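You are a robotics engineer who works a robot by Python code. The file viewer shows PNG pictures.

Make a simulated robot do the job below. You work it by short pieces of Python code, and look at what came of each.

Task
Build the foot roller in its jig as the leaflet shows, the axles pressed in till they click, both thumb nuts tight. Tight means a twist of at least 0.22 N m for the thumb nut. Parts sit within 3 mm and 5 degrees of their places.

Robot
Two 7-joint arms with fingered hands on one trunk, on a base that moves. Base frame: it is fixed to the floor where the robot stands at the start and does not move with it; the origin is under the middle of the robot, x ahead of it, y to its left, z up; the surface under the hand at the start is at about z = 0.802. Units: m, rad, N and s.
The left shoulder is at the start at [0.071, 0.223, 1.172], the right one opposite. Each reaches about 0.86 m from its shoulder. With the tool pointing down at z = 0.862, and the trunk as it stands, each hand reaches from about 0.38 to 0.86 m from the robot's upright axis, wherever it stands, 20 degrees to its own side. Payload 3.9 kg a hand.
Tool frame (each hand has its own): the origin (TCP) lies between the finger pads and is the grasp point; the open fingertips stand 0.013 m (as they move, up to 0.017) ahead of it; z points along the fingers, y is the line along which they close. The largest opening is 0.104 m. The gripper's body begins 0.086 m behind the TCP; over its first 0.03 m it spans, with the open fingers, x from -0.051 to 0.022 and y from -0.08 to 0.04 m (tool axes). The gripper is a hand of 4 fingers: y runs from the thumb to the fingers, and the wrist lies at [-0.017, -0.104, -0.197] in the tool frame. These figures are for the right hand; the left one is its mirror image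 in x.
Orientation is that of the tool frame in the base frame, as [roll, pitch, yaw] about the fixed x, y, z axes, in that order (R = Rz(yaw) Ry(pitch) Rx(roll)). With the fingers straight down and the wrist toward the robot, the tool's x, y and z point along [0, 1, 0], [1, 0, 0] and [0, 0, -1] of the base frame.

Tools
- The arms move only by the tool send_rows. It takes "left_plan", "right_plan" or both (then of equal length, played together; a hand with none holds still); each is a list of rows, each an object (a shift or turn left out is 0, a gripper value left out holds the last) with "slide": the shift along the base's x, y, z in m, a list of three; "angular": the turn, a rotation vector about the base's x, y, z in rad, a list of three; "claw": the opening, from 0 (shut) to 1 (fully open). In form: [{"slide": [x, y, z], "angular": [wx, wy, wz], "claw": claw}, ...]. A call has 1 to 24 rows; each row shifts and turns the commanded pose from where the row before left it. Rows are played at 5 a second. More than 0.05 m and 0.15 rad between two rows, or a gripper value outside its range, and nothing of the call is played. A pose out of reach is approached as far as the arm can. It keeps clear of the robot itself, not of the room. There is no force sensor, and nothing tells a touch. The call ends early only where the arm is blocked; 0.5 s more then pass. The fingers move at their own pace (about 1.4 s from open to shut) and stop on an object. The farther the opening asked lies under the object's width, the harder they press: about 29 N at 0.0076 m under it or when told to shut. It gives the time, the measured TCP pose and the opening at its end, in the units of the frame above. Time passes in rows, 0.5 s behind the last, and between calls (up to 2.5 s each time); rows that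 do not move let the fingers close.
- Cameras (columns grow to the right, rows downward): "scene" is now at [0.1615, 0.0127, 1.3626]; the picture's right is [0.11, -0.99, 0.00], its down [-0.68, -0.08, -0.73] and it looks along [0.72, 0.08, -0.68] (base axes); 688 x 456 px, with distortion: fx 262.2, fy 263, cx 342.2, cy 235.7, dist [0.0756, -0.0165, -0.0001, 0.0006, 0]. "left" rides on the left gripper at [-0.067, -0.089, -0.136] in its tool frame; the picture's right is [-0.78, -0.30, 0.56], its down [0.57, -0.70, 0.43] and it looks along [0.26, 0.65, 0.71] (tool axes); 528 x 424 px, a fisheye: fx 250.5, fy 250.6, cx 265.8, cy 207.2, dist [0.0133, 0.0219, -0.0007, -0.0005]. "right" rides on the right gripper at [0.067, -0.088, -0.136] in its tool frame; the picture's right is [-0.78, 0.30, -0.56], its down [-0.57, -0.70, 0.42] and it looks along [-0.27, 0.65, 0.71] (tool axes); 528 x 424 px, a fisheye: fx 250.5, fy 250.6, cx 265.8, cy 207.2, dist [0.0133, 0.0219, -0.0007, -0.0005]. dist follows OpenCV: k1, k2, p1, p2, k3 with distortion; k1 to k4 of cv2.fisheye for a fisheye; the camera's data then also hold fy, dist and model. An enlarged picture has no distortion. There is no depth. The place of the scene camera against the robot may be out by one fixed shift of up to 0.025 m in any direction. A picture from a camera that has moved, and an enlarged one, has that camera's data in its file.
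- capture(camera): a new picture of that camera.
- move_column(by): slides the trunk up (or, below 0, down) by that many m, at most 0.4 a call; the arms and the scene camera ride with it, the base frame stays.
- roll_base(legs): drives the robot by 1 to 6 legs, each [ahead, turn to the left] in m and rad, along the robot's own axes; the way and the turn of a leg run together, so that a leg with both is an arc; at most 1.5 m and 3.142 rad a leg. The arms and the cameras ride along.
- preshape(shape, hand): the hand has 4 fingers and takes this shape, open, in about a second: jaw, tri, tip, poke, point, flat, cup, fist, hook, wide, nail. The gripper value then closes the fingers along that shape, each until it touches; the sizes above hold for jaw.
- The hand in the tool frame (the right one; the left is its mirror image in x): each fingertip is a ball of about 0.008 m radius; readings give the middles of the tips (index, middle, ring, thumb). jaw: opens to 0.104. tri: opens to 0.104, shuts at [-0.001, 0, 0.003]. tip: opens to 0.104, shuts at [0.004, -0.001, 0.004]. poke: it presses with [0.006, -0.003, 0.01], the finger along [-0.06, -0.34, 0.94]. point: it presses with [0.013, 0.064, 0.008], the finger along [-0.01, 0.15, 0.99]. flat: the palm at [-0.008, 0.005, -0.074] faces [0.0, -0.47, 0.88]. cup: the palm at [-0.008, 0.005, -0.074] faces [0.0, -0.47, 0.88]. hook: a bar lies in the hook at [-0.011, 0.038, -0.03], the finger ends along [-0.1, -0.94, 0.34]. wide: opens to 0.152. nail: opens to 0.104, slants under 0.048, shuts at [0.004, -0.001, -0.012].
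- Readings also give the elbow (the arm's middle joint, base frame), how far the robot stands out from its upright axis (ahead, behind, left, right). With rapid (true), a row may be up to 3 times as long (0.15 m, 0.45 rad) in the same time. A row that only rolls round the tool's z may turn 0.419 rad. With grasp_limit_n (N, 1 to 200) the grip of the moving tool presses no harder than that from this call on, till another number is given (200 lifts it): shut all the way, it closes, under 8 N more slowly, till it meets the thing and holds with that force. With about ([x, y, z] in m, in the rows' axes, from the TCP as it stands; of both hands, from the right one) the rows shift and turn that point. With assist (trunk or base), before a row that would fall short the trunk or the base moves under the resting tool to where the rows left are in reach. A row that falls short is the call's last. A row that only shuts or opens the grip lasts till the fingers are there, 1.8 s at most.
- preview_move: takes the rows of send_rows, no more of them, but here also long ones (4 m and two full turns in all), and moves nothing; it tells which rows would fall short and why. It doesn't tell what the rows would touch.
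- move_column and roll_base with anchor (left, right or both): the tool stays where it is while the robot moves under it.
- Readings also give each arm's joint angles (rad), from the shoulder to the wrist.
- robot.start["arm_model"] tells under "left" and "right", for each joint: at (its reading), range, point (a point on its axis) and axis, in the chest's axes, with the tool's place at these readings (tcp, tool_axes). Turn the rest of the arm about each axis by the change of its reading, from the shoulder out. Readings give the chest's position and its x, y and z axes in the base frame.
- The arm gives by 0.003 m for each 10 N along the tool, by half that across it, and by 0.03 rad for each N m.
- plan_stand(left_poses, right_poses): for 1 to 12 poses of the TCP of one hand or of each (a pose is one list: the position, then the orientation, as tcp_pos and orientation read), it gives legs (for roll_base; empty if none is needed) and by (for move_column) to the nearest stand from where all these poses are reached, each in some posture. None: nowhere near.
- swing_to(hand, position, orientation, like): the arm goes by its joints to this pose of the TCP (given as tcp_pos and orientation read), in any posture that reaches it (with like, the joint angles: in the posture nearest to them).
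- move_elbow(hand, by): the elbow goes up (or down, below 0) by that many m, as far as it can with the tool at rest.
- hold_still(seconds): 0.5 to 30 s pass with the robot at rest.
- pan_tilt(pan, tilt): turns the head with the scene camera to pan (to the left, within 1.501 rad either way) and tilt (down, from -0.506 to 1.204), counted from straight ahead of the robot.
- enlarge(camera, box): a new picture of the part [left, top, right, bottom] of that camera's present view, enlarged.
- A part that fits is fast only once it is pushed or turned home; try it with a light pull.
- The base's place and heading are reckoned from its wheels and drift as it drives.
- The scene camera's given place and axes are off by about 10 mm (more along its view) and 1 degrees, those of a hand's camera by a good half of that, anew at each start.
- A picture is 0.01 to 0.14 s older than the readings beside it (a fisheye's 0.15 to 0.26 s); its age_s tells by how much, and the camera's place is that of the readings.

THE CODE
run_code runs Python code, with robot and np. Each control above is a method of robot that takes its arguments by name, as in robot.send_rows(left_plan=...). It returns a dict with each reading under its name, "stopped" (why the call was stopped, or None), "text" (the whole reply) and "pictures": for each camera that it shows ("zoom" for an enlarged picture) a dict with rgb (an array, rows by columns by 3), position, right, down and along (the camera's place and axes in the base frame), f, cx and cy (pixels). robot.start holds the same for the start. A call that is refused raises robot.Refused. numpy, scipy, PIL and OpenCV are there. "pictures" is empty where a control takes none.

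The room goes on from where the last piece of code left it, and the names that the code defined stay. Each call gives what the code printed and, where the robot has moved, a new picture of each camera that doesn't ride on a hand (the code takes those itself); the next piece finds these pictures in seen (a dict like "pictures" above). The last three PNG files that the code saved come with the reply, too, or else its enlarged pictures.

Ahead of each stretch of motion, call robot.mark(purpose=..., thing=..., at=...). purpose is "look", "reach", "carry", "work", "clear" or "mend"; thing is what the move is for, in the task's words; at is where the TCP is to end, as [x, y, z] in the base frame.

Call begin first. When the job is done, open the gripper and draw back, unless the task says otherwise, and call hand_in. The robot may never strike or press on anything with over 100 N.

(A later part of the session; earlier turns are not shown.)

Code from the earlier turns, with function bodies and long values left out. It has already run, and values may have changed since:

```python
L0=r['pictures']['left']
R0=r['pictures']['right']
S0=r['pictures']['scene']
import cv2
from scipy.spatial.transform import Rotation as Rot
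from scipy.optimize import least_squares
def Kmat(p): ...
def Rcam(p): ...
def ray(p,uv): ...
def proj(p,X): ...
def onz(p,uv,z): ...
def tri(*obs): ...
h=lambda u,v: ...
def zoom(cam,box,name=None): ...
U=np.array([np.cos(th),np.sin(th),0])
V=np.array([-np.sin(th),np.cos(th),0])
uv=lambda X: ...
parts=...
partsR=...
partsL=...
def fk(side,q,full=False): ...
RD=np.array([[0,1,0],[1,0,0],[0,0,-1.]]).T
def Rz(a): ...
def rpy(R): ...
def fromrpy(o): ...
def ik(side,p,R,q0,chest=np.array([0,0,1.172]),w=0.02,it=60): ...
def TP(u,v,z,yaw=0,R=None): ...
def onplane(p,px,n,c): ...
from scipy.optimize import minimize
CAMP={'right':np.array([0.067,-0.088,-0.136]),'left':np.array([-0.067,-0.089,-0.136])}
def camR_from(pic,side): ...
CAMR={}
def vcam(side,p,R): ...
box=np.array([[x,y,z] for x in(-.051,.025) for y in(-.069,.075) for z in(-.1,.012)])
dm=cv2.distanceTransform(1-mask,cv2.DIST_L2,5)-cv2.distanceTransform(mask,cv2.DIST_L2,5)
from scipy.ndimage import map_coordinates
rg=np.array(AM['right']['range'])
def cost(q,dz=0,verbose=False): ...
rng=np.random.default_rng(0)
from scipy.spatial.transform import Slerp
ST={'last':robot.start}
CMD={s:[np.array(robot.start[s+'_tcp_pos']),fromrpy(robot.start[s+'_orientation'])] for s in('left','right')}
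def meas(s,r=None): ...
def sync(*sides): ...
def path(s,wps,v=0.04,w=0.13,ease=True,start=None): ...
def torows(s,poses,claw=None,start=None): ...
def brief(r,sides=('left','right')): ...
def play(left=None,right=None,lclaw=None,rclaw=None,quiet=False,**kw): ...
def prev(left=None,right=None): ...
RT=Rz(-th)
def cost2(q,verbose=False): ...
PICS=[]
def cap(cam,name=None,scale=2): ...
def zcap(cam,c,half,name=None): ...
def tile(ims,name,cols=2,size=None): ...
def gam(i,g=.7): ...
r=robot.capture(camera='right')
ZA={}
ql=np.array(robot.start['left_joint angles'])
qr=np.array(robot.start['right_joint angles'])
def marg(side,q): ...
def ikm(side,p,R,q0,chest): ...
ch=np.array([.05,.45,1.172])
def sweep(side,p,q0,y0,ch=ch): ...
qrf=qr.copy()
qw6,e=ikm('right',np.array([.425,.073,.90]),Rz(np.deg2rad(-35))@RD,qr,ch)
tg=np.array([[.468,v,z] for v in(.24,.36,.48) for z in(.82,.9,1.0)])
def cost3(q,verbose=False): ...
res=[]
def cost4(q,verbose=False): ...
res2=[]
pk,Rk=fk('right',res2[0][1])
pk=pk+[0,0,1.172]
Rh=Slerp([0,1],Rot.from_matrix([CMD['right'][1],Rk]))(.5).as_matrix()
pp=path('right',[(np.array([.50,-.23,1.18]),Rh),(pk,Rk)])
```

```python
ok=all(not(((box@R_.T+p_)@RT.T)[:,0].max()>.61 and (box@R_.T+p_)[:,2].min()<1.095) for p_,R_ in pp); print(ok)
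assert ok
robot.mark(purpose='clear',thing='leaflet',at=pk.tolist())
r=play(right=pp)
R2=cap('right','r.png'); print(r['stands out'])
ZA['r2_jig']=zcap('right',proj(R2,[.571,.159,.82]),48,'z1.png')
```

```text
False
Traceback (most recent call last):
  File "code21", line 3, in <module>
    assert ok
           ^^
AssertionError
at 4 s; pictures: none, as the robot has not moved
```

```python
Rh=Slerp([0,1],Rot.from_matrix([CMD['right'][1],Rk]))(.45).as_matrix()
pp=path('right',[(np.array([.48,-.23,1.195]),Rh),(pk,Rk)])
cl=[(((box@R_.T+p_)@RT.T)[:,0].max().round(3),(box@R_.T+p_)[:,2].min().round(3)) for p_,R_ in pp]; print(cl)
assert all(not(a>.61 and b<1.095) for a,b in cl)
assert 'every row' in prev(right=pp)['text']
robot.mark(purpose='clear',thing='leaflet',at=pk.tolist())
r=play(right=pp)
R2=cap('right','r.png'); print(r['stands out'])
ZA['r2_jig']=zcap('right',proj(R2,[.571,.159,.82]),48,'z1.png')
```

```text
[(np.float64(0.732), np.float64(1.123)), (np.float64(0.703), np.float64(1.123)), (np.float64(0.687), np.float64(1.124)), (np.float64(0.671), np.float64(1.124)), (np.float64(0.654), np.float64(1.121)), (np.float64(0.636), np.float64(1.119)), (np.float64(0.623), np.float64(1.106)), (np.float64(0.614), np.float64(1.089)), (np.float64(0.602), np.float64(1.071)), (np.float64(0.589), np.float64(1.055)), (np.float64(0.574), np.float64(1.038)), (np.float64(0.557), np.float64(1.023)), (np.float64(0.538), np.float64(1.007)), (np.float64(0.528), np.float64(1.0))]
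Traceback (most recent call last):
  File "code22", line 5, in <module>
    assert all(not(a>.61 and b<1.095) for a,b in cl)
           ~~~^^^^^^^^^^^^^^^^^^^^^^^^^^^^^^^^^^^^^^
AssertionError
at 4 s; pictures: none, as the robot has not moved
```

```python
Rh=Slerp([0,1],Rot.from_matrix([CMD['right'][1],Rk]))(.55).as_matrix()
pp=path('right',[(np.array([.44,-.25,1.195]),Rh),(pk,Rk)])
cl=[(float(((box@R_.T+p_)@RT.T)[:,0].max().round(3)),float((box@R_.T+p_)[:,2].min().round(3))) for p_,R_ in pp]; print(cl)
assert all(not(a>.61 and b<1.095) for a,b in cl)
assert 'every row' in prev(right=pp)['text']
robot.mark(purpose='clear',thing='leaflet',at=pk.tolist())
r=play(right=pp)
R2=cap('right','r.png'); print(r['stands out'])
ZA['r2_jig']=zcap('right',proj(R2,[.571,.159,.82]),48,'z1.png')
```

```text
[(0.733, 1.123), (0.705, 1.123), (0.69, 1.124), (0.676, 1.124), (0.66, 1.121), (0.642, 1.119), (0.624, 1.117), (0.608, 1.109), (0.598, 1.088), (0.586, 1.067), (0.572, 1.047), (0.556, 1.028), (0.538, 1.009), (0.528, 1.0)]
every row is in reach
right fingertips at the last pose, as now bent (base frame): [[0.356, -0.295, 1.04], [0.348, -0.315, 1.031], [0.341, -0.337, 1.025], [0.266, -0.306, 1.119]]
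right p [ 0.3093 -0.3078  1.0791] d [-2.3 -1.6  1.8] dR [-1.  2. -5.] open 0.1037 q [0.887, 2.351, -1.115, 2.112, -0.656, 1.318, -2.892]
t 7.6 stopped None chest [-0.0002, 0.0002, 1.1718]
[0.545, 0.235, 0.554, 0.54]
at 8 s; pictures: scene, r.png, z1.png
```

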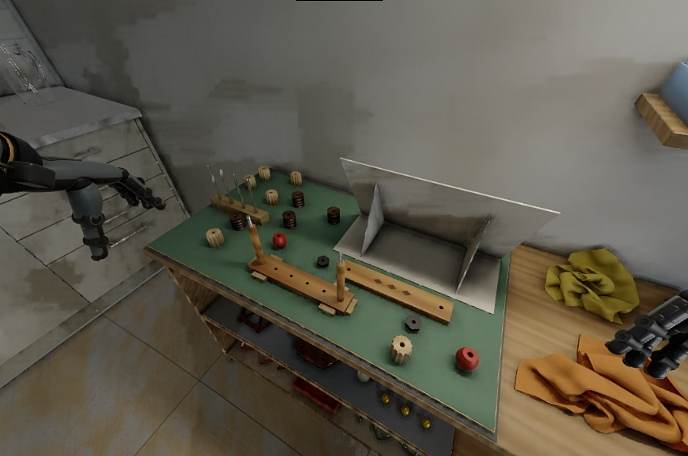

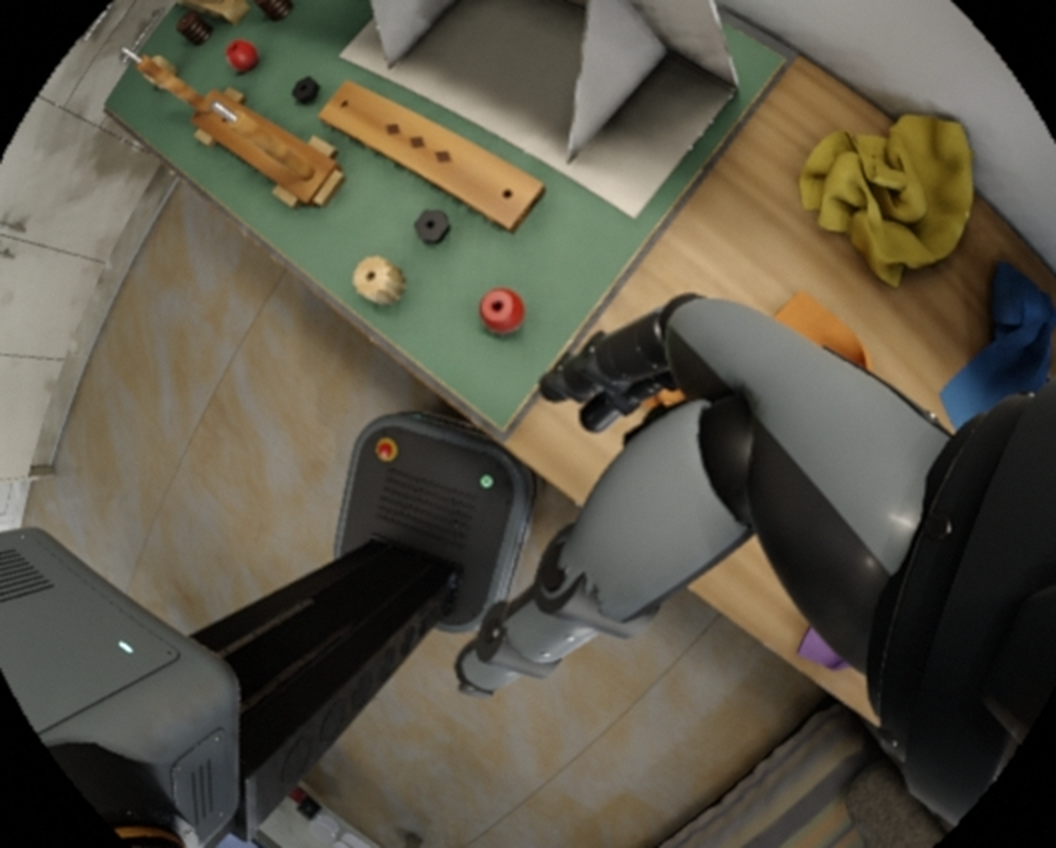

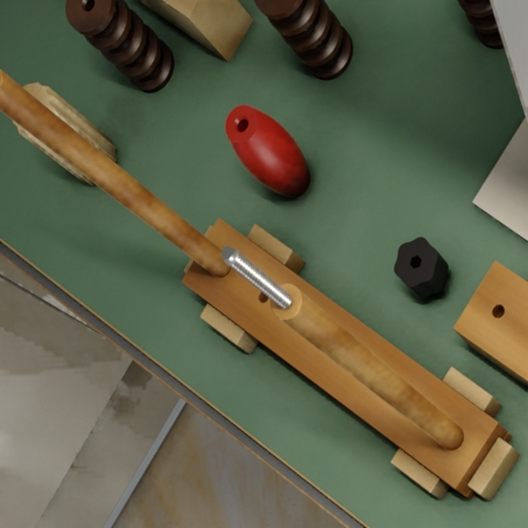

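```python
def T2B(u,v,z): return u*U+v*V+np.array([0,0,z])
def zgrid(cam,pts,half=42,full=None):
    full=full or cap(cam); H_,W_=full['rgb'].shape[:2]; out=[]; px=np.atleast_2d(proj(full,np.array(pts)))
    todo=[p for p in px if 8<p[0]<W_-8 and 8<p[1]<H_-8]
    while todo:
        a=todo[0]; near=[p for p in todo if np.abs(p-a).max()<1.1*half]; near=np.array(near)
        c=(near.max(0)+near.min(0))/2
        c=np.clip(c,half,[W_-half,H_-half]); out.append(zcap(cam,c,half))
        n0=len(todo); todo=[p for p in todo[1:] if np.abs(p-c).max()>0.72*half]
    return out
FE={'h1':(.469,.435,.818),'h2':(.469,.386,.818),'h3':(.469,.337,.818),'h4':(.469,.288,.818),'w1':(.488,.655,.843),'w2':(.762,.78,.843),'w3':(.838,.771,.843),'w4':(.868,.642,.843),'w5':(.722,.64,.843),'w6':(.425,.073,.843),'d1':(.571,.652,.843),'d2':(.652,.517,.843),'d3':(.755,.553,.843),'d4':(.737,.404,.843),'r1':(.561,.484,.843),'r2':(.468,-.045,.843),'n1':(.56,.33,.82),'n2':(.49,.06,.82),'t1':(.565,.225,.818),'t2':(.565,-.015,.818),'g2':(.565,.105,.818),'sL':(.468,.48,.976),'sR':(.468,.242,.976),'a1':(.627,.626,.945),'a4':(.627,.78,.945)}
pts=[T2B(*x) for x in FE.values()]
G0={c:zgrid(c,pts,half=38 if c=='scene' else 42) for c in('scene','left','right')}
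print({c:len(g) for c,g in G0.items()})
robot.mark(purpose='reach',thing='jig')
r=robot.roll_base(legs=[[0,1.19],[0.40,0],[0.0785,-1.571]]); ST['last']=r; print(r['text'])
```

```text
{'scene': 9, 'left': 11, 'right': 7}
clock: 17.2
left_tcp_pos: [0.7963, 0.583, 1.0668]
left_orientation: [-3.14, 0.001, 1.181]
left_opening: 0.1038
left_shape: jaw
left_fingertips: [[-0.0119, 0.0593, 0.0035], [0.0108, 0.0605, 0.0039], [0.0345, 0.0594, 0.0005], [0.0004, -0.0603, 0.0015]]
left_joint angles: [0.042, 1.019, 0.421, 2.33, 1.068, -1.702, 0.461]
left_elbow: [0.4974, 0.8063, 1.0322]
right_tcp_pos: [0.387, 0.0022, 1.0779]
right_orientation: [-2.309, -0.371, 0.789]
right_opening: 0.1037
right_shape: jaw
right_fingertips: [[0.0118, 0.058, 0.0026], [-0.0122, 0.0598, 0.0038], [-0.0357, 0.0596, -0.0002], [-0.0004, -0.0604, 0.0013]]
right_joint angles: [0.887, 2.349, -1.114, 2.114, -0.656, 1.316, -2.89]
right_elbow: [0.0518, -0.019, 1.3337]
trunk travel left (down, up): [-0.625, 0.315]
robot x, y, heading: [0.216, 0.4047, -0.39]
stands out: [0.545, 0.24, 0.554, 0.541]
chest position: [0.2166, 0.403, 1.1731]
chest axes: [[0.9249, -0.3802, -0.0003], [0.3802, 0.9249, 0.0002], [0.0002, -0.0003, 1.0]]
head pan, tilt: [0.112, 0.754]
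at 17 s; pictures: scene, 086_zoom.png, 087_zoom.png, 088_zoom.png
```

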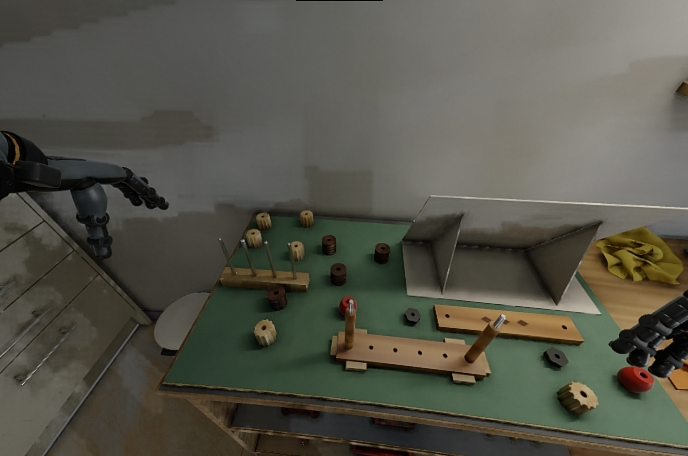

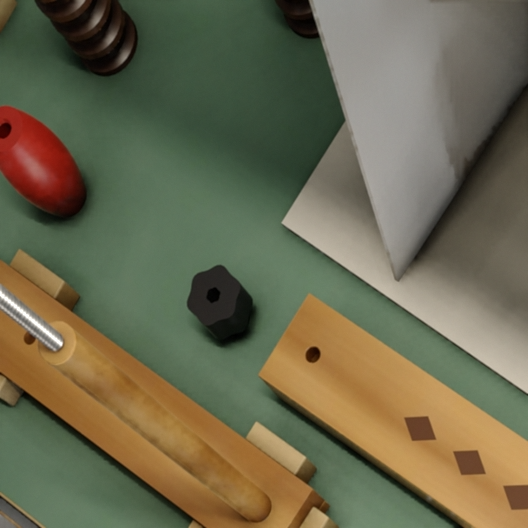

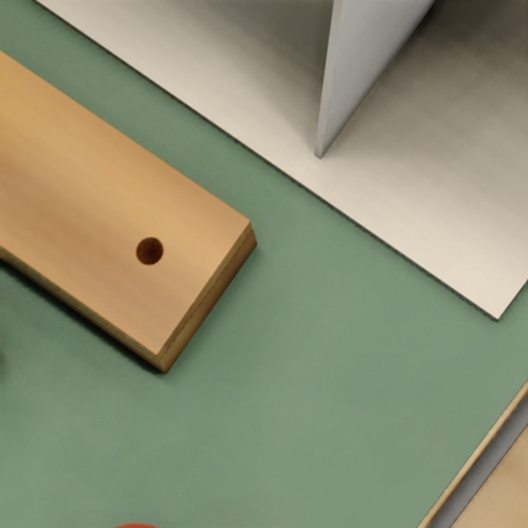

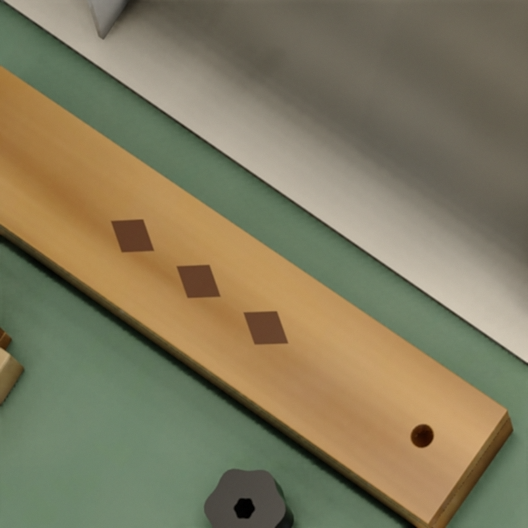

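```python
for p in PICS: p['stand']=0
for p,c in((S0,'scene'),(R0,'right'),(L0,'left')):
    p['cam']=c; p['stand']=0; p['state']={k:v for k,v in robot.start.items() if k not in('pictures','text','arm_model')}
sync()
n0=len(PICS)
S3=cap('scene','s.png'); L3=cap('left','l.png'); R3=cap('right','r.png')
G1={c:zgrid(c,pts,half=38 if c=='scene' else 42,full=f) for c,f in(('scene',S3),('left',L3),('right',R3))}
print({c:len(g) for c,g in G1.items()})
for s,pic in(('left',L3),('right',R3)):
    p,R=meas(s); print(R.T@(pic['position']-p), Rot.from_matrix((R.T@Rcam(pic))@CAMR[s].T).as_rotvec())
p,R=meas('right',R2['state']); print(R.T@(R2['position']-p), R2['cmd']['right'][1].T@(R2['position']-R2['cmd']['right'][0]))
```

```text
{'scene': 13, 'left': 7, 'right': 15}
[-0.0671 -0.0902 -0.136 ] [ 0.0011 -0.0013 -0.0001]
[ 0.0668 -0.0878 -0.1365] [0.0028 0.0021 0.0001]
[ 0.0684 -0.0887 -0.1365] [ 0.0668 -0.0913 -0.1372]
at 17 s; pictures: s.png, l.png, r.png
```

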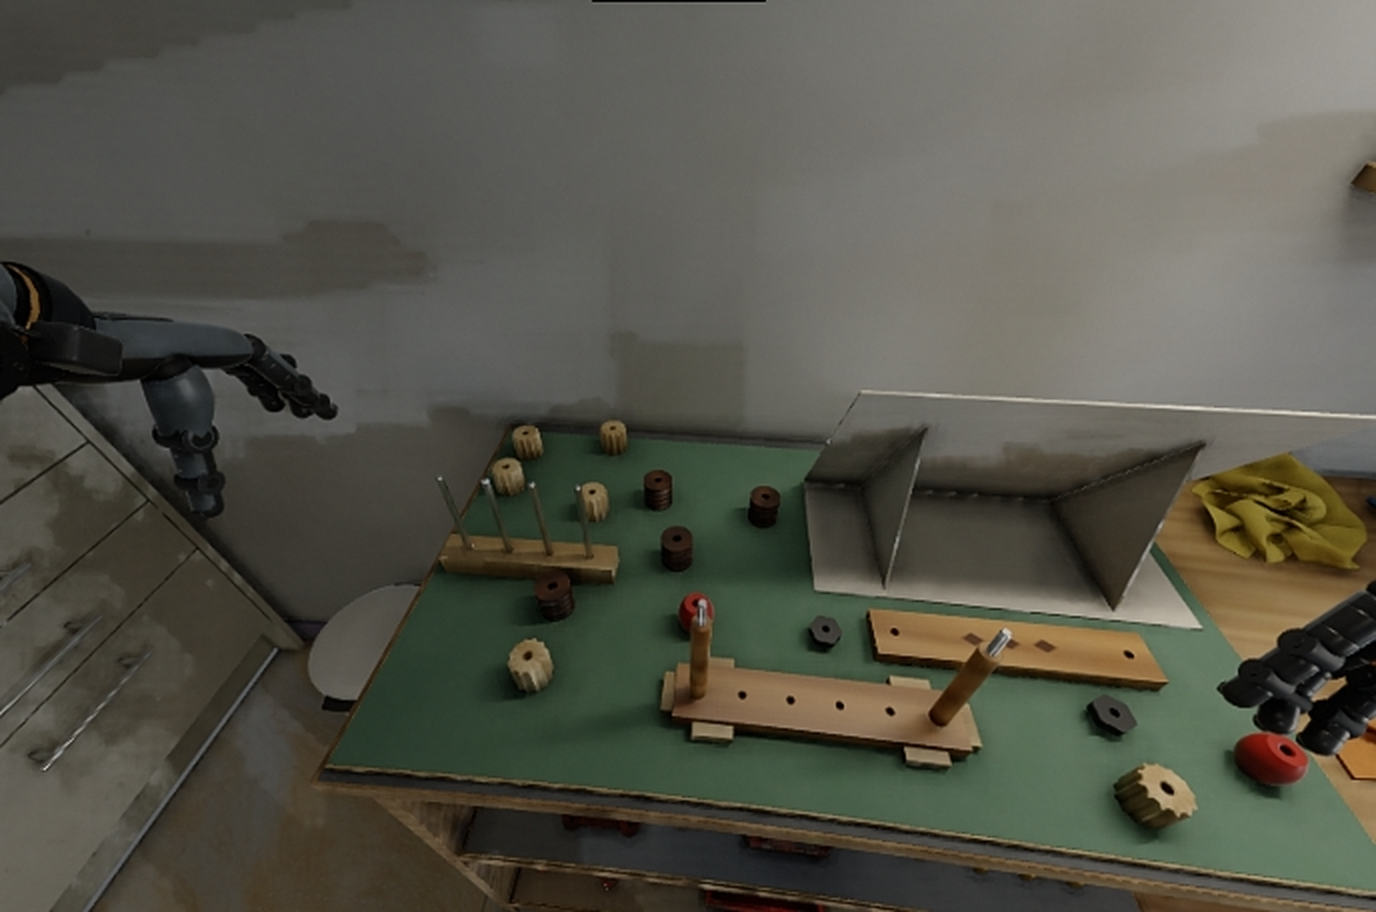

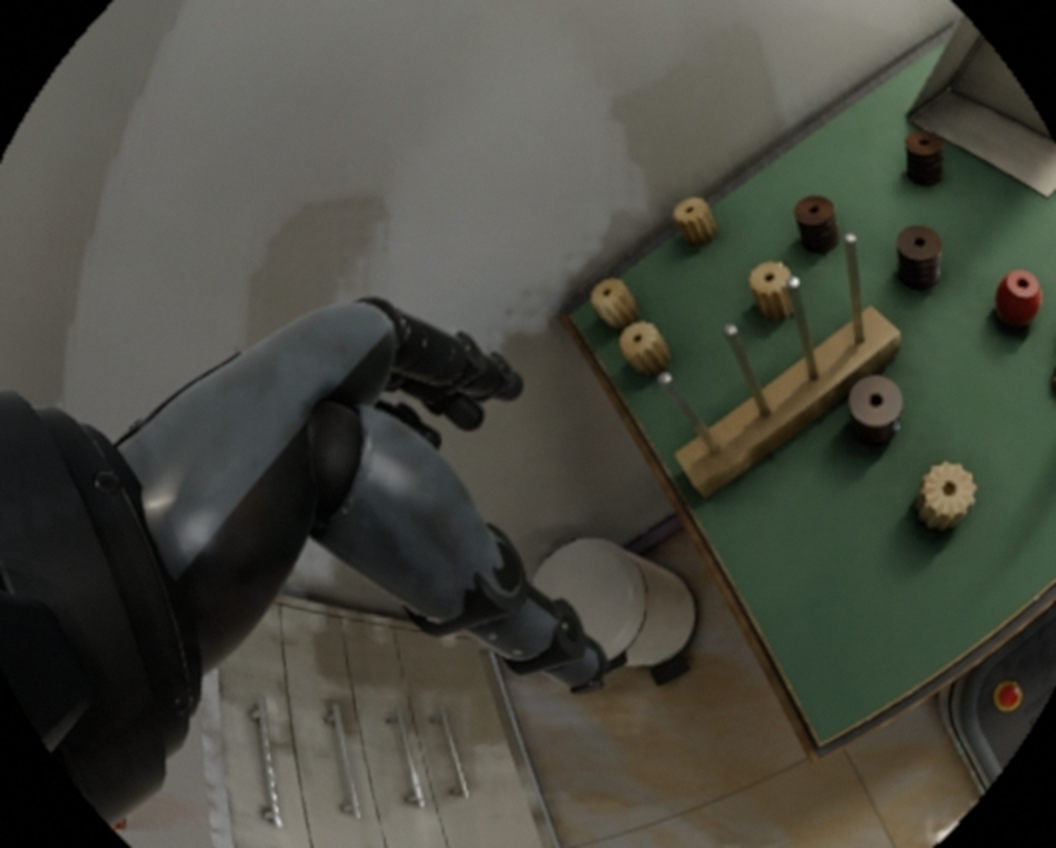

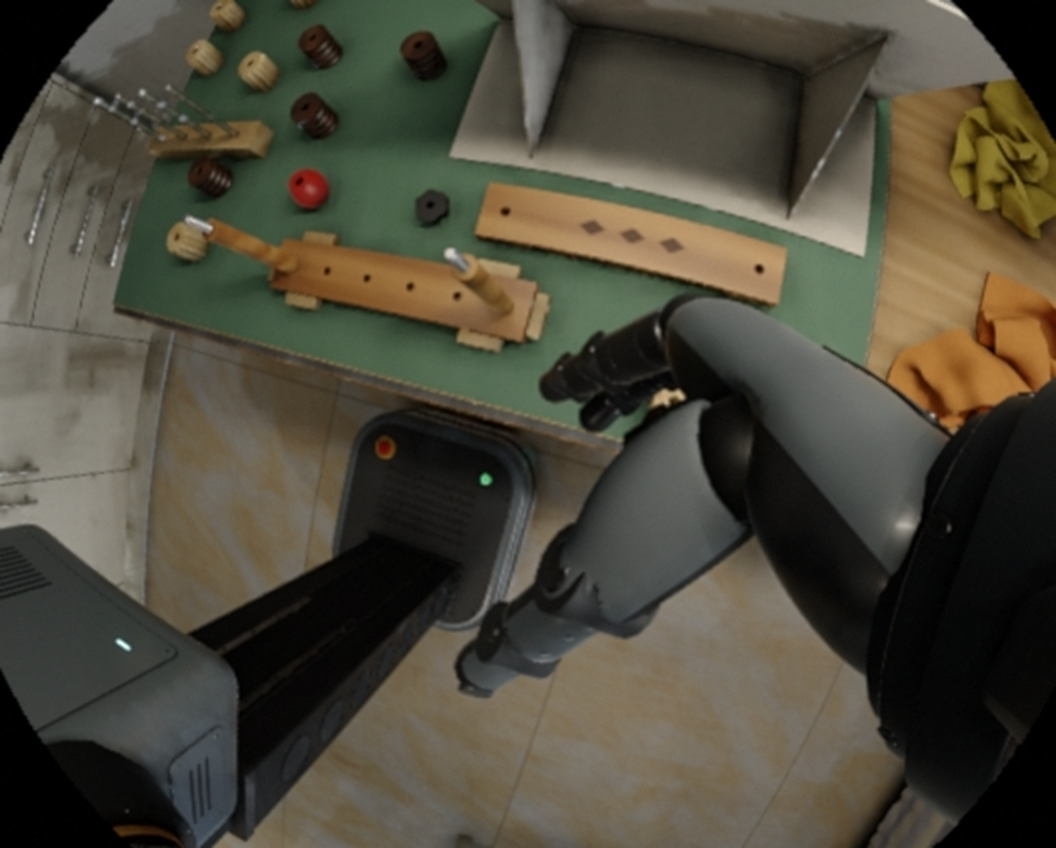

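```python
for p in PICS: p.setdefault('stand',1)
OBS=[]  # (pic,name,px,sigma_px)
def addobs(pic,d,half=True,sig=.5):
    for k,v in d.items(): OBS.append((pic,k,np.array(h(*v) if half else v,float),sig))
addobs(S3,dict(h1=(742,695),h2=(791,700),h3=(840,705),h4=(890,711),t1=(895,632),t2=(1129,654),w1=(530,656),w2=(506,467),w3=(526,433),w4=(613,428),w5=(593,491),w6=(1168,788),d1=(552,584),d2=(677,538),d3=(658,479),d4=(766,495),r2=(1288,750),n1=(825,629),n2=(1113,713),sL=(703,603),sR=(1007,634),a1=(578,487),a2=(532,484),a3=(486,482),a4=(440,479),g1=(973,639),g3=(1045,646)))
addobs(L3,dict(w1=(949,488),w2=(639,337),w3=(607,291),w4=(690,210),w5=(769,277),d1=(876,400),d2=(920,243),d3=(815,209),d4=(924,143),r1=(1022,283),a1=(850,238),a2=(794,284),a3=(731,329),a4=(665,378)))
addobs(R3,dict(h1=(327,271),h2=(367,278),h3=(410,286),h4=(457,296),t1=(505,211),t2=(759,268),g1=(593,227),g2=(632,236),g3=(672,245),n1=(432,205),sL=(189,220),sR=(451,254)))
addobs(R2,dict(t1=(344,104),t2=(507,193),g2=(417,142),n2=(431,225),w6=(371,274),r2=(497,306),n1=(304,88)))
addobs(ZA['r_jig'],dict(h4=(361,178),h3=(303,241),h2=(247,302),h1=(193,360)),False,1.)
addobs(ZA['r_far'],dict(w4=(715-528,191),w3=(690-528,318),w2=(801-528,353),w5=(925-528,264),d3=(932-528,171)),False,1.)
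addobs(ZA['r_ax'],dict(d2=(1358-1056,92),d1=(1373-1056,269),w1=(1485-1056,307)),False,1.)
addobs(S0,dict(h1=(552,538),h2=(583,552),h3=(615,567),h4=(648,582),sL=(497,433),sR=(683,510),t2=(883,615),t1=(697,539),g2=(784,574),n1=(646,521),n2=(827,644),**parts),sig=.8)
addobs(R0,dict(h1=(141,303),h2=(162,345),h3=(187,391),h4=(215,440),sL=(119,118),sR=(264,387),t1=(318,413),g1=(375,490),g2=(401,525),g3=(428,559),n1=(268,348),n2=(402,644),**partsR),sig=.8)
addobs(L0,dict(h1=(787,358),h2=(839,341),h3=(891,325),h4=(942,309),sL=(679,256),sR=(1014,140),t1=(921,230),n1=(853,260),**partsL),sig=.8)
CAL={c:np.zeros(6) for c in('scene','left','right')}; CAL['drift']=np.zeros(3); VN={}
PT={k:T2B(*v) for k,v in FE.items()}
for k,v in dict(a2=(.627,.678,.945),a3=(.627,.73,.945),g1=(.565,.135,.818),g3=(.565,.075,.818)).items(): PT[k]=T2B(*v)
def vkey(p): return (p['cam'],)+tuple(np.round(p['position'],4))+tuple(np.round(p['along'],3))
def corr(p,cal=None,vn=None):
    cal=cal or CAL; x=cal[p['cam']]
    n=(VN if vn is None else vn).get(vkey(p))
    if n is not None: x=x+n
    R=Rcam(p); o=np.array(p['position'])+R@x[:3]; R=R@Rot.from_rotvec(x[3:]).as_matrix()
    if p.get('stand',1)==0:
        d=cal['drift']; Q=Rz(d[2]); c0=np.array([.6,.2,0]); o=Q@(o-c0)+c0+[d[0],d[1],0]; R=Q@R
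    q={k:p[k] for k in('f','cx','cy','fy','dist','model','rgb','cam') if k in p}; q.update(position=o,right=R[:,0],down=R[:,1],along=R[:,2]); return q
def BA(obs,sv=(.0006,.001),extra=None,verbose=True):
    names=sorted({o[1] for o in obs}); views=sorted({vkey(o[0]) for o in obs}); byp={}
    for pic,k,px,sg in obs: byp.setdefault(id(pic),[pic,[]])[1].append((k,px,sg))
    x0=np.r_[CAL['scene'],CAL['left'],CAL['right'],CAL['drift'],np.concatenate([VN.get(v,np.zeros(6)) for v in views]),np.concatenate([PT[k] for k in names])]
    nv=len(views)
    def unpack(x): return dict(scene=x[:6],left=x[6:12],right=x[12:18],drift=x[18:21]),{v:x[21+6*i:27+6*i] for i,v in enumerate(views)},{k:x[21+6*nv+3*i:24+6*nv+3*i] for i,k in enumerate(names)}
    def f(x,det=False):
        cal,vn,P=unpack(x); out=[]; dd=[]
        for pic,l in byp.values():
            e=(np.atleast_2d(proj(corr(pic,cal,vn),[P[k] for k,_,_ in l]))-np.array([px for _,px,_ in l]))/np.array([s for _,_,s in l])[:,None]
            if det: dd+=[(pic,l[i][0],e[i]) for i in range(len(l))]
            m=np.linalg.norm(e,axis=1,keepdims=True); e=e*np.sqrt(2*4*(np.sqrt(1+m**2/4)-1)+1e-12)/(m+1e-6)
            out.append(e.ravel())
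        if det: return dd
        out+=[cal['scene']/np.r_[[.018]*3,[.015]*3],cal['left']/np.r_[[.005]*3,[.008]*3],cal['right']/np.r_[[.005]*3,[.008]*3],cal['drift']/.02]
        out+=[vn[v]/np.r_[[sv[0]]*3,[sv[1]]*3] for v in views]
        out+=[(P[k]-PT[k])/.1 for k in names]
        if extra: out.append(np.atleast_1d(extra(cal,P)))
        return np.concatenate(out)
    s=least_squares(f,x0,x_scale=1e-3,max_nfev=25)
    cal,vn,P=unpack(s.x); CAL.update(cal); VN.update(vn); PT.update(P)
    cov=np.linalg.inv(s.jac.T@s.jac); sd=np.sqrt(np.diag(cov))
    if verbose:
        print('cost',s.cost,'n',len(s.fun))
        for i,c in enumerate(('scene','left','right')): print(c,(cal[c]*1000).round(1),'+-',(sd[6*i:6*i+6]*1000).round(1))
        print('drift',cal['drift'])
        for v in views: print('  ',v[0],np.array(v[1:4]),(vn[v]*1000).round(1))
    return f(s.x,True)
dd=BA(OBS)
print([(p['cam'],p['stand'],k,e.round(1).tolist()) for p,k,e in dd if np.linalg.norm(e)>3])
for k in sorted(PT): print(k,uv(PT[k]))
```

```text
cost 54.71198073512153 n 428
scene [ 0.1 -6.5 12.2 -4.7 11.6 -3.5] +- [3.  2.3 2.1 3.2 3.1 3.3]
left [ 1.8  0.5 -8.5 -6.5  3.4 -2.3] +- [2.6 2.2 2.5 3.5 3.4 3.9]
right [-0.7 -0.  -8.6  2.6 -8.1  2.6] +- [1.8 1.4 1.6 2.4 2.5 2.9]
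drift [0.0015 0.0042 0.0074]
   left [0.3781 0.3167 1.2021] [-0.2  0.3 -0.2  0.1 -0.4  0.3]
   left [0.6876 0.5553 1.203 ] [ 0.2 -0.3  0.1 -0.3  0.5 -0.4]
   right [ 0.3504 -0.3177  1.2505] [-0.1 -0.5 -0.3  0.9 -0.2  0.4]
   right [ 0.4113 -0.007   1.2055] [-0.5  0.1  0.3 -0.7 -0.3  0.3]
   right [ 0.4205 -0.0235  1.2483] [ 0.4  0.3 -0.1 -0.4  0.3  0.6]
   right [ 0.7477 -0.2638  1.3311] [ 0.2  0.1  0.   0.2  0.1 -1.2]
   scene [0.1615 0.0127 1.3626] [ 0.8 -0.1 -0.2 -0.2  1.5 -0.2]
   scene [0.37   0.3544 1.3627] [-0.8  0.1  0.2  0.2 -1.5  0.1]
[]
a1 [0.6074 0.6198 0.9588]
a2 [0.6061 0.6698 0.9579]
a3 [0.6067 0.7195 0.9577]
a4 [0.6074 0.7704 0.956 ]
d1 [0.5541 0.6492 0.8534]
d2 [0.6366 0.5163 0.8532]
d3 [0.7369 0.5535 0.8535]
d4 [0.7204 0.4074 0.8552]
g1 [0.5536 0.1847 0.8303]
g2 [0.5532 0.1492 0.8313]
g3 [0.5544 0.1133 0.8308]
h1 [0.463  0.4311 0.8302]
h2 [0.4634 0.3828 0.8309]
h3 [0.4639 0.3349 0.831 ]
h4 [0.4641 0.2874 0.8311]
n1 [0.5465 0.3405 0.8277]
n2 [0.4911 0.0764 0.8285]
r1 [0.5483 0.4851 0.8542]
r2 [ 0.4642 -0.0342  0.8546]
sL [0.463  0.4753 0.9838]
sR [0.4636 0.2427 0.9867]
t1 [0.5513 0.266  0.8307]
t2 [0.5559 0.033  0.8313]
w1 [0.4708 0.6494 0.8538]
w2 [0.7397 0.7693 0.8517]
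w3 [0.8164 0.7663 0.8512]
w4 [0.843  0.6388 0.8512]
w5 [0.7045 0.6389 0.8527]
w6 [0.42   0.0818 0.8544]
at 17 s; pictures: none, as the robot has not moved
```

```python
from scipy.ndimage import gaussian_filter
def rect(pc,X,half=.012,res=.0001,e1=None,e2=None):
    e1=-V if e1 is None else e1; e2=-U if e2 is None else e2   # picture right, picture down
    n=int(round(half/res)); g=np.arange(-n,n+1)*res
    P=X+g[None,:,None]*e1+g[:,None,None]*e2
    px=proj(pc,P.reshape(-1,3)).reshape(2*n+1,2*n+1,2).astype('f4')
    return cv2.remap(pc['rgb'],px[...,0],px[...,1],cv2.INTER_CUBIC),px
def findcirc(pc,X,r0,dr=.0008,srch=.003,res=.0001,sign=1,half=None):
    im,px=rect(pc,X,half or r0+dr+srch+.002,res); n=im.shape[0]//2
    H_,W_=pc['rgb'].shape[:2]
    if px[...,0].min()<-8 or px[...,1].min()<-8 or px[...,0].max()>W_+8 or px[...,1].max()>H_+8: return None
    g=gaussian_filter(np.sqrt(im.astype(float)).sum(2),1.5); gy,gx=np.gradient(g)
    a=np.linspace(0,2*np.pi,48,endpoint=False); ca,sa=np.cos(a),np.sin(a)
    def sc(cx,cy,r):
        xs=cx[...,None]+r[...,None]*ca; ys=cy[...,None]+r[...,None]*sa
        v=sign*(map_coordinates(gx,[ys,xs],order=1)*ca+map_coordinates(gy,[ys,xs],order=1)*sa)
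        return (np.sign(v)*np.sqrt(np.abs(v))).mean(-1)
    s_=srch/res; cx,cy,r=np.meshgrid(n+np.arange(-s_,s_+1,2),n+np.arange(-s_,s_+1,2),np.arange((r0-dr)/res,(r0+dr)/res+1,2))
    S=sc(cx,cy,r); i=np.unravel_index(S.argmax(),S.shape)
    o=minimize(lambda x:-sc(np.array(x[0]),np.array(x[1]),np.array(x[2])),[cx[i],cy[i],r[i]],method='Nelder-Mead',options=dict(initial_simplex=np.array([cx[i],cy[i],r[i]])+np.r_[np.zeros((1,3)),np.eye(3)],xatol=.05))
    cx,cy,r=o.x; Xf=X-(cx-n)*res*V-(cy-n)*res*U
    vis=gam(im).copy(); cv2.circle(vis,(int(cx*16),int(cy*16)),int(r*16),(0,255,0),1,cv2.LINE_AA,4)
    return dict(X=Xf,px=proj(pc,Xf),r=r*res,score=-o.fun,vis=vis)
def label(im,t):
    im=np.ascontiguousarray(im); cv2.putText(im,t,(1,10),cv2.FONT_HERSHEY_SIMPLEX,.38,(255,255,0),1,cv2.LINE_AA); return im
def detect(pics,names,rad,**kw):
    best={}
    for pic in pics:
        pc=corr(pic); H_,W_=pic['rgb'].shape[:2]
        for k in names:
            px=proj(pc,PT[k]); m=min(px[0],px[1],W_-px[0],H_-px[1])
            if m>25 and (PT[k]-pc['position'])@pc['along']>0 and m>best.get((vkey(pic),k),(0,))[0]: best[(vkey(pic),k)]=(m,pic)
    out=[]
    for (v,k),(m,pic) in best.items():
        d=findcirc(corr(pic),PT[k],rad[k[0]],**kw)
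        if d: d.update(pic=pic,k=k); out.append(d)
    return out
RAD=dict(h=.0042,t=.0047,w=.0047,d=.0047,r=.0047,n=.0042)
zs=[p for p in PICS if 'model' not in p]
D=detect(zs,[k for k in PT if k[0] in RAD],RAD,srch=.0025)
D.sort(key=lambda d:d['k']); print(len(D))
tile([label(cv2.resize(d['vis'],(104,104),interpolation=cv2.INTER_AREA),f"{i} {d['k']}{d['pic']['cam'][0]}{d['pic']['stand']} {d['r']*1000:.1f}") for i,d in enumerate(D)],'z1.png',cols=13)
```

```text
147
at 17 s; pictures: z1.png
```

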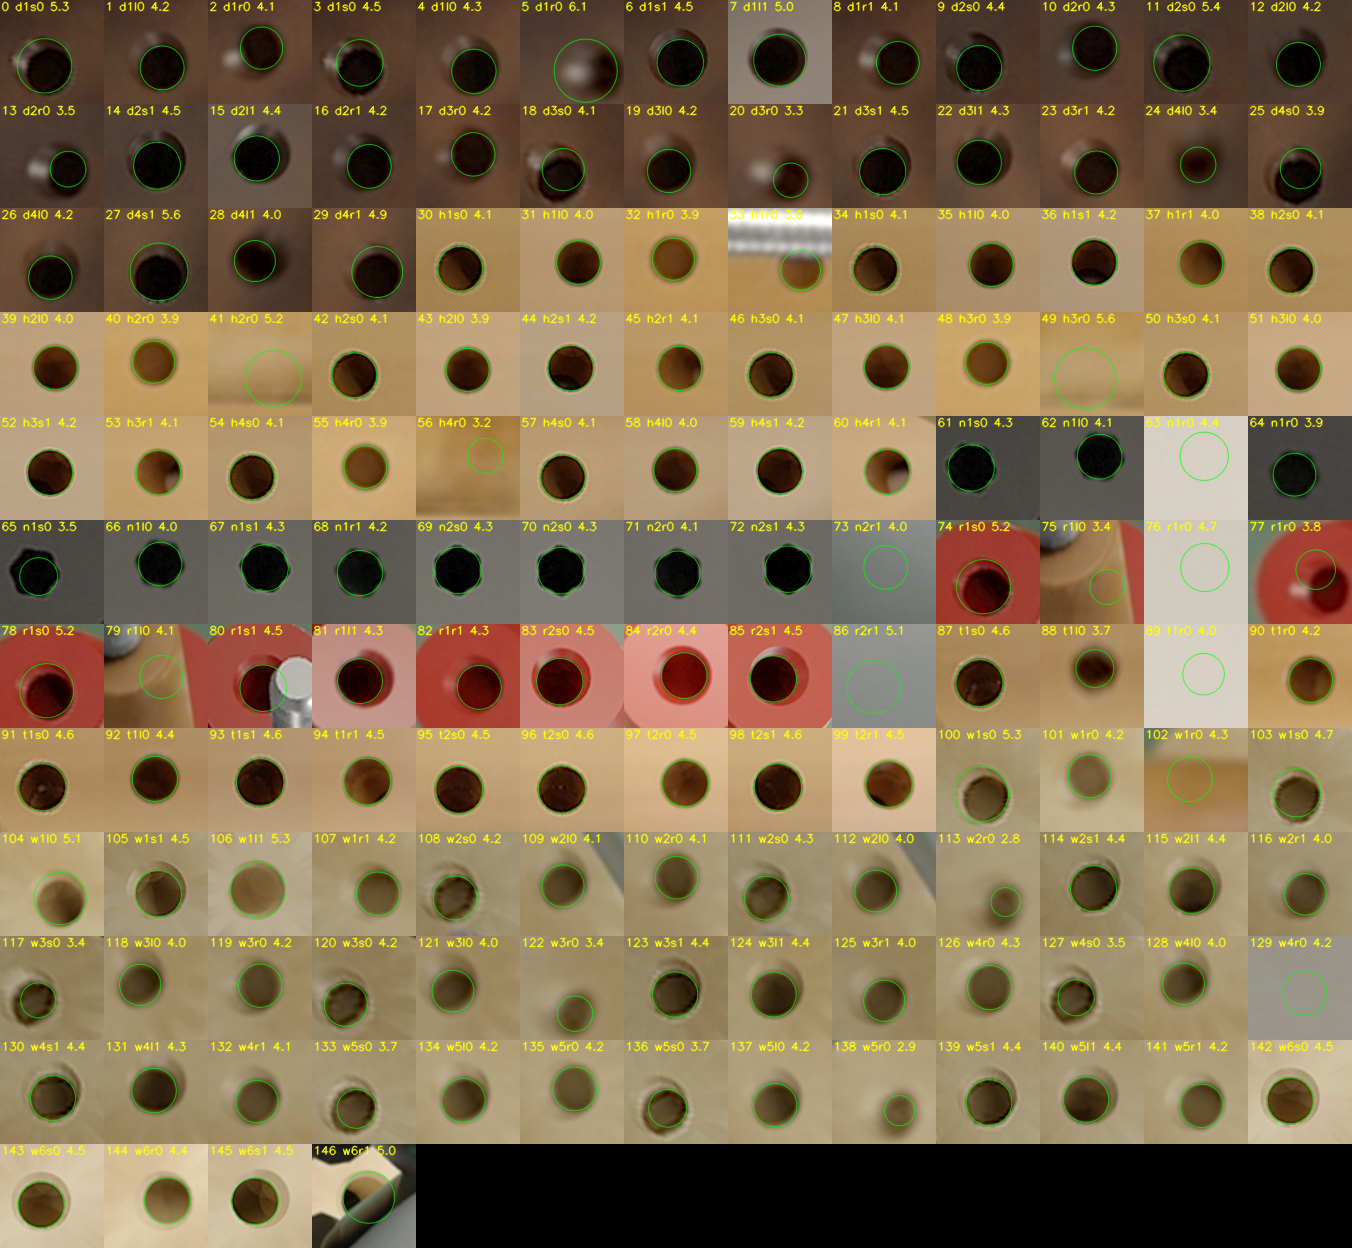

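```python
bad={5,13,20,24,33,41,49,56,63,65,73,75,76,77,79,80,86,88,89,102,113,117,122,127,129,133,136,138,146,18,25,28}
OB2=[]
for i,d in enumerate(D):
    if i in bad or (d['k'][0] in 'wdr' and not .004<=d['r']<=.00465): continue
    OB2.append((d['pic'],d['k'],d['px'],.4 if d['k'][0] in 'htn' else .9))
def finddiamond(pc,X):
    im,px=rect(pc,X,.016,.0001); n=160; H_,W_=pc['rgb'].shape[:2]
    if px[...,0].min()<0 or px[...,1].min()<0 or px[...,0].max()>W_ or px[...,1].max()>H_: return None
    g=gaussian_filter(im[...,0].astype(float),1); t=(np.median(g[n-15:n+15,n-15:n+15])+np.median(np.r_[g[20:60,20:60],g[-60:-20,-60:-20],g[20:60,-60:-20],g[-60:-20,20:60]]))/2
    nl,lab=cv2.connectedComponents((g<t).astype(np.uint8)); m=lab==lab[n,n]
    if not 12000<m.sum()<24000 or lab[n,n]==0: return None
    ys,xs=np.nonzero(m); Xf=X-(xs.mean()-n)*1e-4*V-(ys.mean()-n)*1e-4*U
    return proj(pc,Xf),m.sum()
done=set()
for pic in zs:
    for k in('g1','g2','g3'):
        if (vkey(pic),k) in done: continue
        d=finddiamond(corr(pic),PT[k])
        if d: OB2.append((pic,k,d[0],.4)); done.add((vkey(pic),k)); print(pic['cam'],pic['stand'],k,d[1],end=' | ')
OB1=[(p,k,px,s*2) for p,k,px,s in OBS if k[0] in 'asr' or p is R0]
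dd=BA(OB2+OB1)
print([(p['cam'],p['stand'],k,e.round(1).tolist()) for p,k,e in dd if np.linalg.norm(e)>2.5])
for k in sorted(PT): print(k,uv(PT[k]))
```

```text
left 0 g3 18127 | scene 0 g1 19163 | scene 0 g2 19111 | scene 0 g3 19084 | left 0 g3 18213 | right 0 g1 18980 | right 0 g2 19023 | right 0 g3 19029 | scene 1 g1 19168 | scene 1 g3 19063 | right 1 g1 19247 | right 1 g2 19227 | right 1 g3 19218 | cost 44.57924633981882 n 500
scene [ 1.6 -6.9  9.4 -4.4 11.4 -4. ] +- [2.4 1.4 2.  1.9 2.1 2.4]
left [-1.4 -1.6 -9.8 -9.7  6.4  3.1] +- [2.2 1.7 2.3 2.1 1.9 2.8]
right [  1.6   0.8  -9.4   4.3 -10.8   1.8] +- [1.4 1.  1.6 1.4 1.7 2.7]
drift [0.001  0.0028 0.0069]
   left [0.3781 0.3167 1.2021] [ 0.1  0.1 -0.  -0.1  0.1  0.1]
   left [0.3781 0.3168 1.2021] [-0.1 -0.1 -0.4 -0.1 -0.2 -0.2]
   left [0.3782 0.3167 1.202 ] [-0.3  0.2  0.3 -0.3 -0.1  0.1]
   left [0.6876 0.5553 1.203 ] [ 0.3 -0.3 -0.1  0.3  0.4  0.1]
   right [ 0.3504 -0.3177  1.2505] [-0.3 -0.6 -0.1  0.9 -0.8  1.7]
   right [ 0.4113 -0.007   1.2055] [-0.5  0.1  0.1 -0.5 -0.4 -0.1]
   right [ 0.4205 -0.0235  1.2483] [ 0.7  0.3 -0.3 -0.9  1.2  0.8]
   right [ 0.7477 -0.2638  1.3311] [ 0.1  0.1  0.2  0.6 -0.2 -2.4]
   scene [0.1612 0.0128 1.3628] [ 0.6  0.1 -0.1 -0.1  1.1  0.1]
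   scene [0.1614 0.0126 1.3615] [ 0.5  0.1  0.  -0.1  1.1  0.1]
   scene [0.1615 0.0127 1.3626] [ 0.1 -0.  -0.  -0.   0.2 -0. ]
   scene [0.37   0.3544 1.3627] [-1.2 -0.2  0.1  0.3 -2.3 -0.2]
[('scene', 0, 'd1', [-2.1, 1.9])]
a1 [0.6078 0.6197 0.9598]
a2 [0.6068 0.67   0.959 ]
a3 [0.6075 0.72   0.9587]
a4 [0.6084 0.7712 0.957 ]
d1 [0.5536 0.6492 0.8517]
d2 [0.6363 0.5158 0.8522]
d3 [0.7367 0.5539 0.852 ]
d4 [0.7181 0.4059 0.8546]
g1 [0.553  0.1829 0.8309]
g2 [0.5536 0.1469 0.8311]
g3 [0.5543 0.1109 0.831 ]
h1 [0.4627 0.4297 0.8298]
h2 [0.4631 0.3815 0.83  ]
h3 [0.4634 0.3335 0.8302]
h4 [0.4638 0.2854 0.8304]
n1 [0.546  0.3387 0.8302]
n2 [0.4911 0.0735 0.8305]
r1 [0.5473 0.4838 0.8526]
r2 [ 0.4646 -0.0374  0.8536]
sL [0.463  0.4743 0.9845]
sR [0.4638 0.2405 0.9872]
t1 [0.5517 0.264  0.8302]
t2 [0.556  0.0298 0.8306]
w1 [0.4697 0.6499 0.8517]
w2 [0.7403 0.7706 0.8511]
w3 [0.8167 0.7676 0.8511]
w4 [0.843  0.6389 0.8517]
w5 [0.7044 0.6395 0.8516]
w6 [0.4195 0.079  0.8534]
at 17 s; pictures: none, as the robot has not moved
```

```python
def toolpose(pic):
    s=pic['cam']; R=Rcam(pic)@CAMR[s].T; return np.array(pic['position'])-R@CAMP[s],R
def drawball(im,pc,X,r,col):
    d=X-pc['position']; D_=np.linalg.norm(d); d=d/D_; e1=np.cross(d,[.3,.5,.8]); e1/=np.linalg.norm(e1); e2=np.cross(d,e1)
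    a=np.linspace(0,2*np.pi,40); rr=r*np.sqrt(1-(r/D_)**2); C=X-d*r*r/D_
    P=proj(pc,C+rr*(np.cos(a)[:,None]*e1+np.sin(a)[:,None]*e2))
    cv2.polylines(im,[np.round(P*16).astype(np.int32)],True,col,1,cv2.LINE_AA,4)
ims=[]; FZ={}
for s,full in(('left',L3),('right',R3)):
    p,R=toolpose(full); tips=np.array(ST['last'][s+'_fingertips'])@R.T+p
    for j in(0,3):
        z=zcap(s,proj(full,tips[j]),42); z['stand']=1; FZ[(s,j)]=z; im=gam(z,.55).copy()
        for t in tips: drawball(im,z,t,.008,(255,0,0)); drawball(im,corr(z,vn={}),t,.008,(0,255,0))
        ims.append(im)
tile(ims,'z1.png')
```

```text
at 17 s; pictures: z1.png
```

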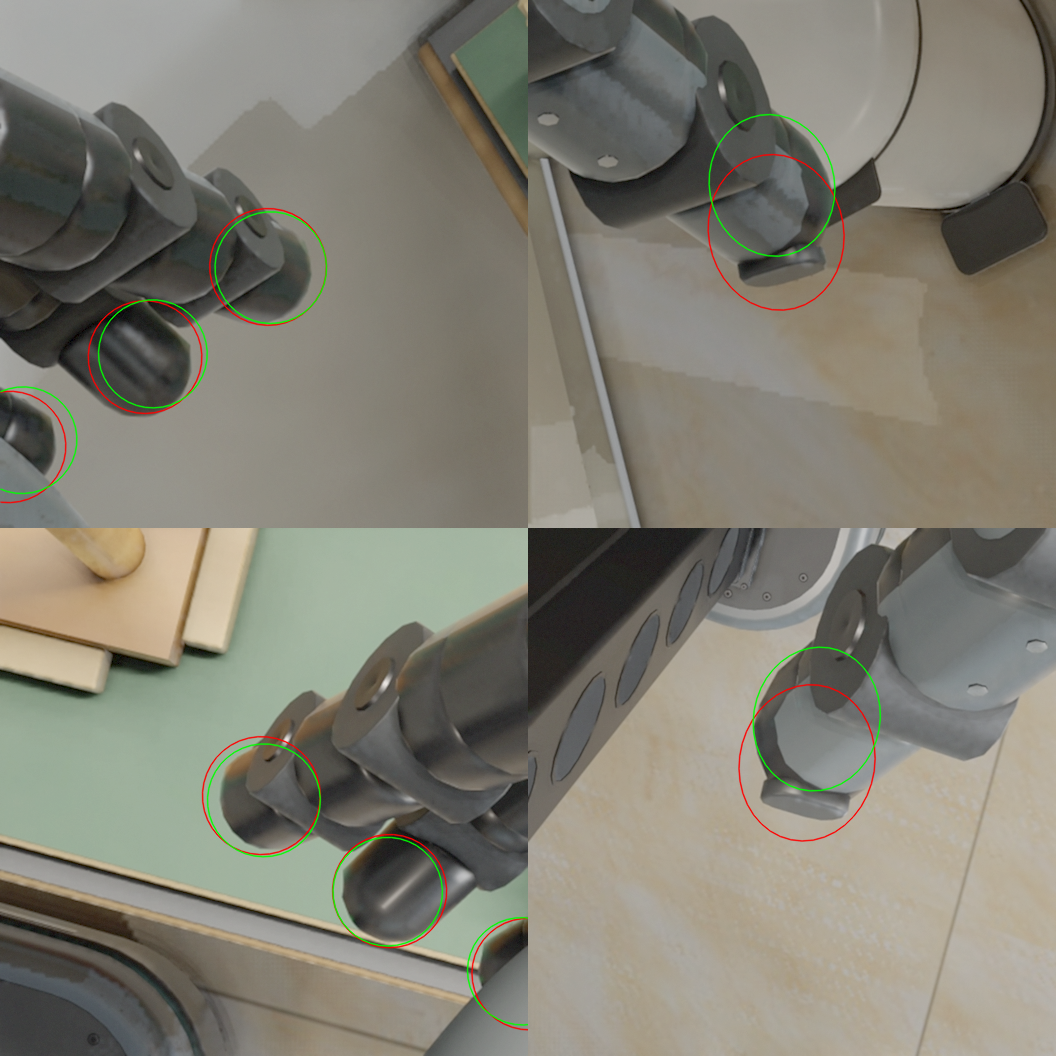

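```python
EZ=np.array([0,0,1.])
def strip(pc,A,B,half=.009,res=.0001,dl=.0004):
    ax=(B-A); L=np.linalg.norm(ax); ax=ax/L; e=np.cross((A+B)/2-pc['position'],ax); e/=np.linalg.norm(e)
    n=int(round(half/res)); g=np.arange(-n,n+1)*res; t=np.arange(0,L,dl)
    P=A+t[:,None,None]*ax+g[None,:,None]*e; px=proj(pc,P.reshape(-1,3)).reshape(len(t),2*n+1,2).astype('f4')
    H_,W_=pc['rgb'].shape[:2]; ok=(px[...,0].min(1)>0)&(px[...,1].min(1)>0)&(px[...,0].max(1)<W_-1)&(px[...,1].max(1)<H_-1)
    return cv2.remap(pc['rgb'],px[...,0],px[...,1],cv2.INTER_CUBIC),ok,e,t/L,n
def fitcyl(pc,A,B,r0,dr=.0004,srch=.003,tilt=None,res=.0001):
    """returns two points that lie in the plane through the camera and the cylinder's axis"""
    im,ok,e,t,n=strip(pc,A,B,r0+dr+srch+.002,res)
    if ok.sum()<15: return None
    g=gaussian_filter(np.sqrt(im.astype(float)),(1,1.5,0)); G=np.sqrt(np.linalg.norm(np.gradient(g,axis=1),axis=2))
    rows=np.nonzero(ok)[0]; tt=(t[rows]-t[rows][0])/(t[rows][-1]-t[rows][0])
    def sc(a,b,r):
        c=a[...,None]*(1-tt)+b[...,None]*tt; rr=np.broadcast_to(rows,c.shape)
        return (map_coordinates(G,[rr,c-r[...,None]],order=1)+map_coordinates(G,[rr,c+r[...,None]],order=1)).mean(-1)
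    s_=srch/res; a,b,r=np.meshgrid(n+np.arange(-s_,s_+1,2),n+np.arange(-s_,s_+1,2),np.arange((r0-dr)/res,(r0+dr)/res+.1,2))
    S=sc(a,b,r)
    if tilt is not None: S=S-1e3*(np.abs(a-b)>tilt/res)
    i=np.unravel_index(S.argmax(),S.shape); x0=np.array([a[i],b[i],r[i]])
    o=minimize(lambda x:-sc(*[np.array(v) for v in x])+(0 if tilt is None else max(0,abs(x[0]-x[1])-tilt/res)),x0,method='Nelder-Mead',options=dict(initial_simplex=x0+np.r_[np.zeros((1,3)),np.eye(3)],xatol=.05)); a,b,r=o.x
    A2=A+(B-A)*t[rows[0]]+e*(a-n)*res; B2=A+(B-A)*t[rows[-1]]+e*(b-n)*res
    vis=gam(im).copy()
    for sg in(-1,1):
        for k in range(0,len(rows),6): cv2.circle(vis,(int(round((a*(1-tt[k])+b*tt[k]+sg*r))),int(rows[k])),0,(255,0,0),-1)
    return dict(A=A2,B=B2,e=e,r=r*res,score=-o.fun,vis=vis,o=np.array(pc['position']),n=len(rows),off=((a-n)*res,(b-n)*res))
def combine(fits,A,B,prior=.01,tiltp=.01):
    """axis through z of A and z of B from several plane fits"""
    def f(x):
        a=A+[x[0],x[1],0]; b=B+[x[2],x[3],0]; out=[]
        for d in fits:
            nrm=np.cross(d['A']-d['o'],d['B']-d['o']); nrm/=np.linalg.norm(nrm)
            for P in(d['A'],d['B']):
                s=(P[2]-a[2])/(b[2]-a[2]); out.append((a+s*(b-a)-d['o'])@nrm/d.get('sig',.0003))
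        return np.r_[out,x/prior,(x[:2]-x[2:])/tiltp]
    s=least_squares(f,np.zeros(4),x_scale=1e-3); x=s.x
    return A+[x[0],x[1],0],B+[x[2],x[3],0],(s.fun[:-6]*.3).round(2)
def bestpic(pics,A,B):
    best={}
    for pic in pics:
        pc=corr(pic); H_,W_=pic['rgb'].shape[:2]; px=proj(pc,np.linspace(A,B,20))
        m=((px[:,0]>25)&(px[:,1]>25)&(px[:,0]<W_-25)&(px[:,1]<H_-25)).sum()
        if m>=8 and m>best.get(vkey(pic),(0,))[0] and (A-pc['position'])@pc['along']>0: best[vkey(pic)]=(m,pic)
    return [b[1] for b in best.values()]
ims=[]; AX={}
for k in('a1','a2','a3','a4'):
    A=PT[k]-[0,0,.005]; B=A.copy(); B[2]=.848; fs=[]
    for pic in bestpic(zs,A,B):
        d=fitcyl(corr(pic),A,B,.0037,dr=.0006)
        if d: fs.append(d); ims.append(label(d['vis'][:, 20:-20],f"{k}{pic['cam'][0]}{pic['stand']} {d['r']*1000:.2f} {d['score']:.2f}"))
    AX[k]=fs; a,b,e=combine(fs,A,B); print(k,uv(a),uv(b),e)
tile(ims,'z1.png',cols=9)
```

```text
a1 [0.607  0.6201 0.9548] [0.6071 0.6198 0.848 ] [-0.19 -0.15  0.15  0.15  0.18  0.16 -0.08 -0.28  0.06  0.21 -0.24 -0.19  0.4   0.41 -0.43 -0.21 -0.35  0.  ]
a2 [0.6075 0.6704 0.954 ] [0.6077 0.6704 0.848 ] [-0.62 -0.56  0.14 -0.02 -0.44 -0.84 -0.69 -0.6   0.19  0.03  2.41  2.47  0.21  0.19  0.02  0.26 -1.17 -0.77]
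a3 [0.6067 0.7208 0.9537] [0.6072 0.7209 0.848 ] [-0.29 -0.37  0.29  0.07  0.04 -0.47 -0.37 -0.39  0.23  0.26  2.38  2.45  0.38  0.28 -2.54 -1.74]
a4 [0.6072 0.7716 0.952 ] [0.6074 0.7716 0.848 ] [-0.64 -0.58  0.25 -0.07 -0.79 -1.16 -0.68 -0.65  0.07  0.1   2.61  2.99  0.09  0.    0.    0.2  -0.97 -0.9 ]
at 17 s; pictures: z1.png
```

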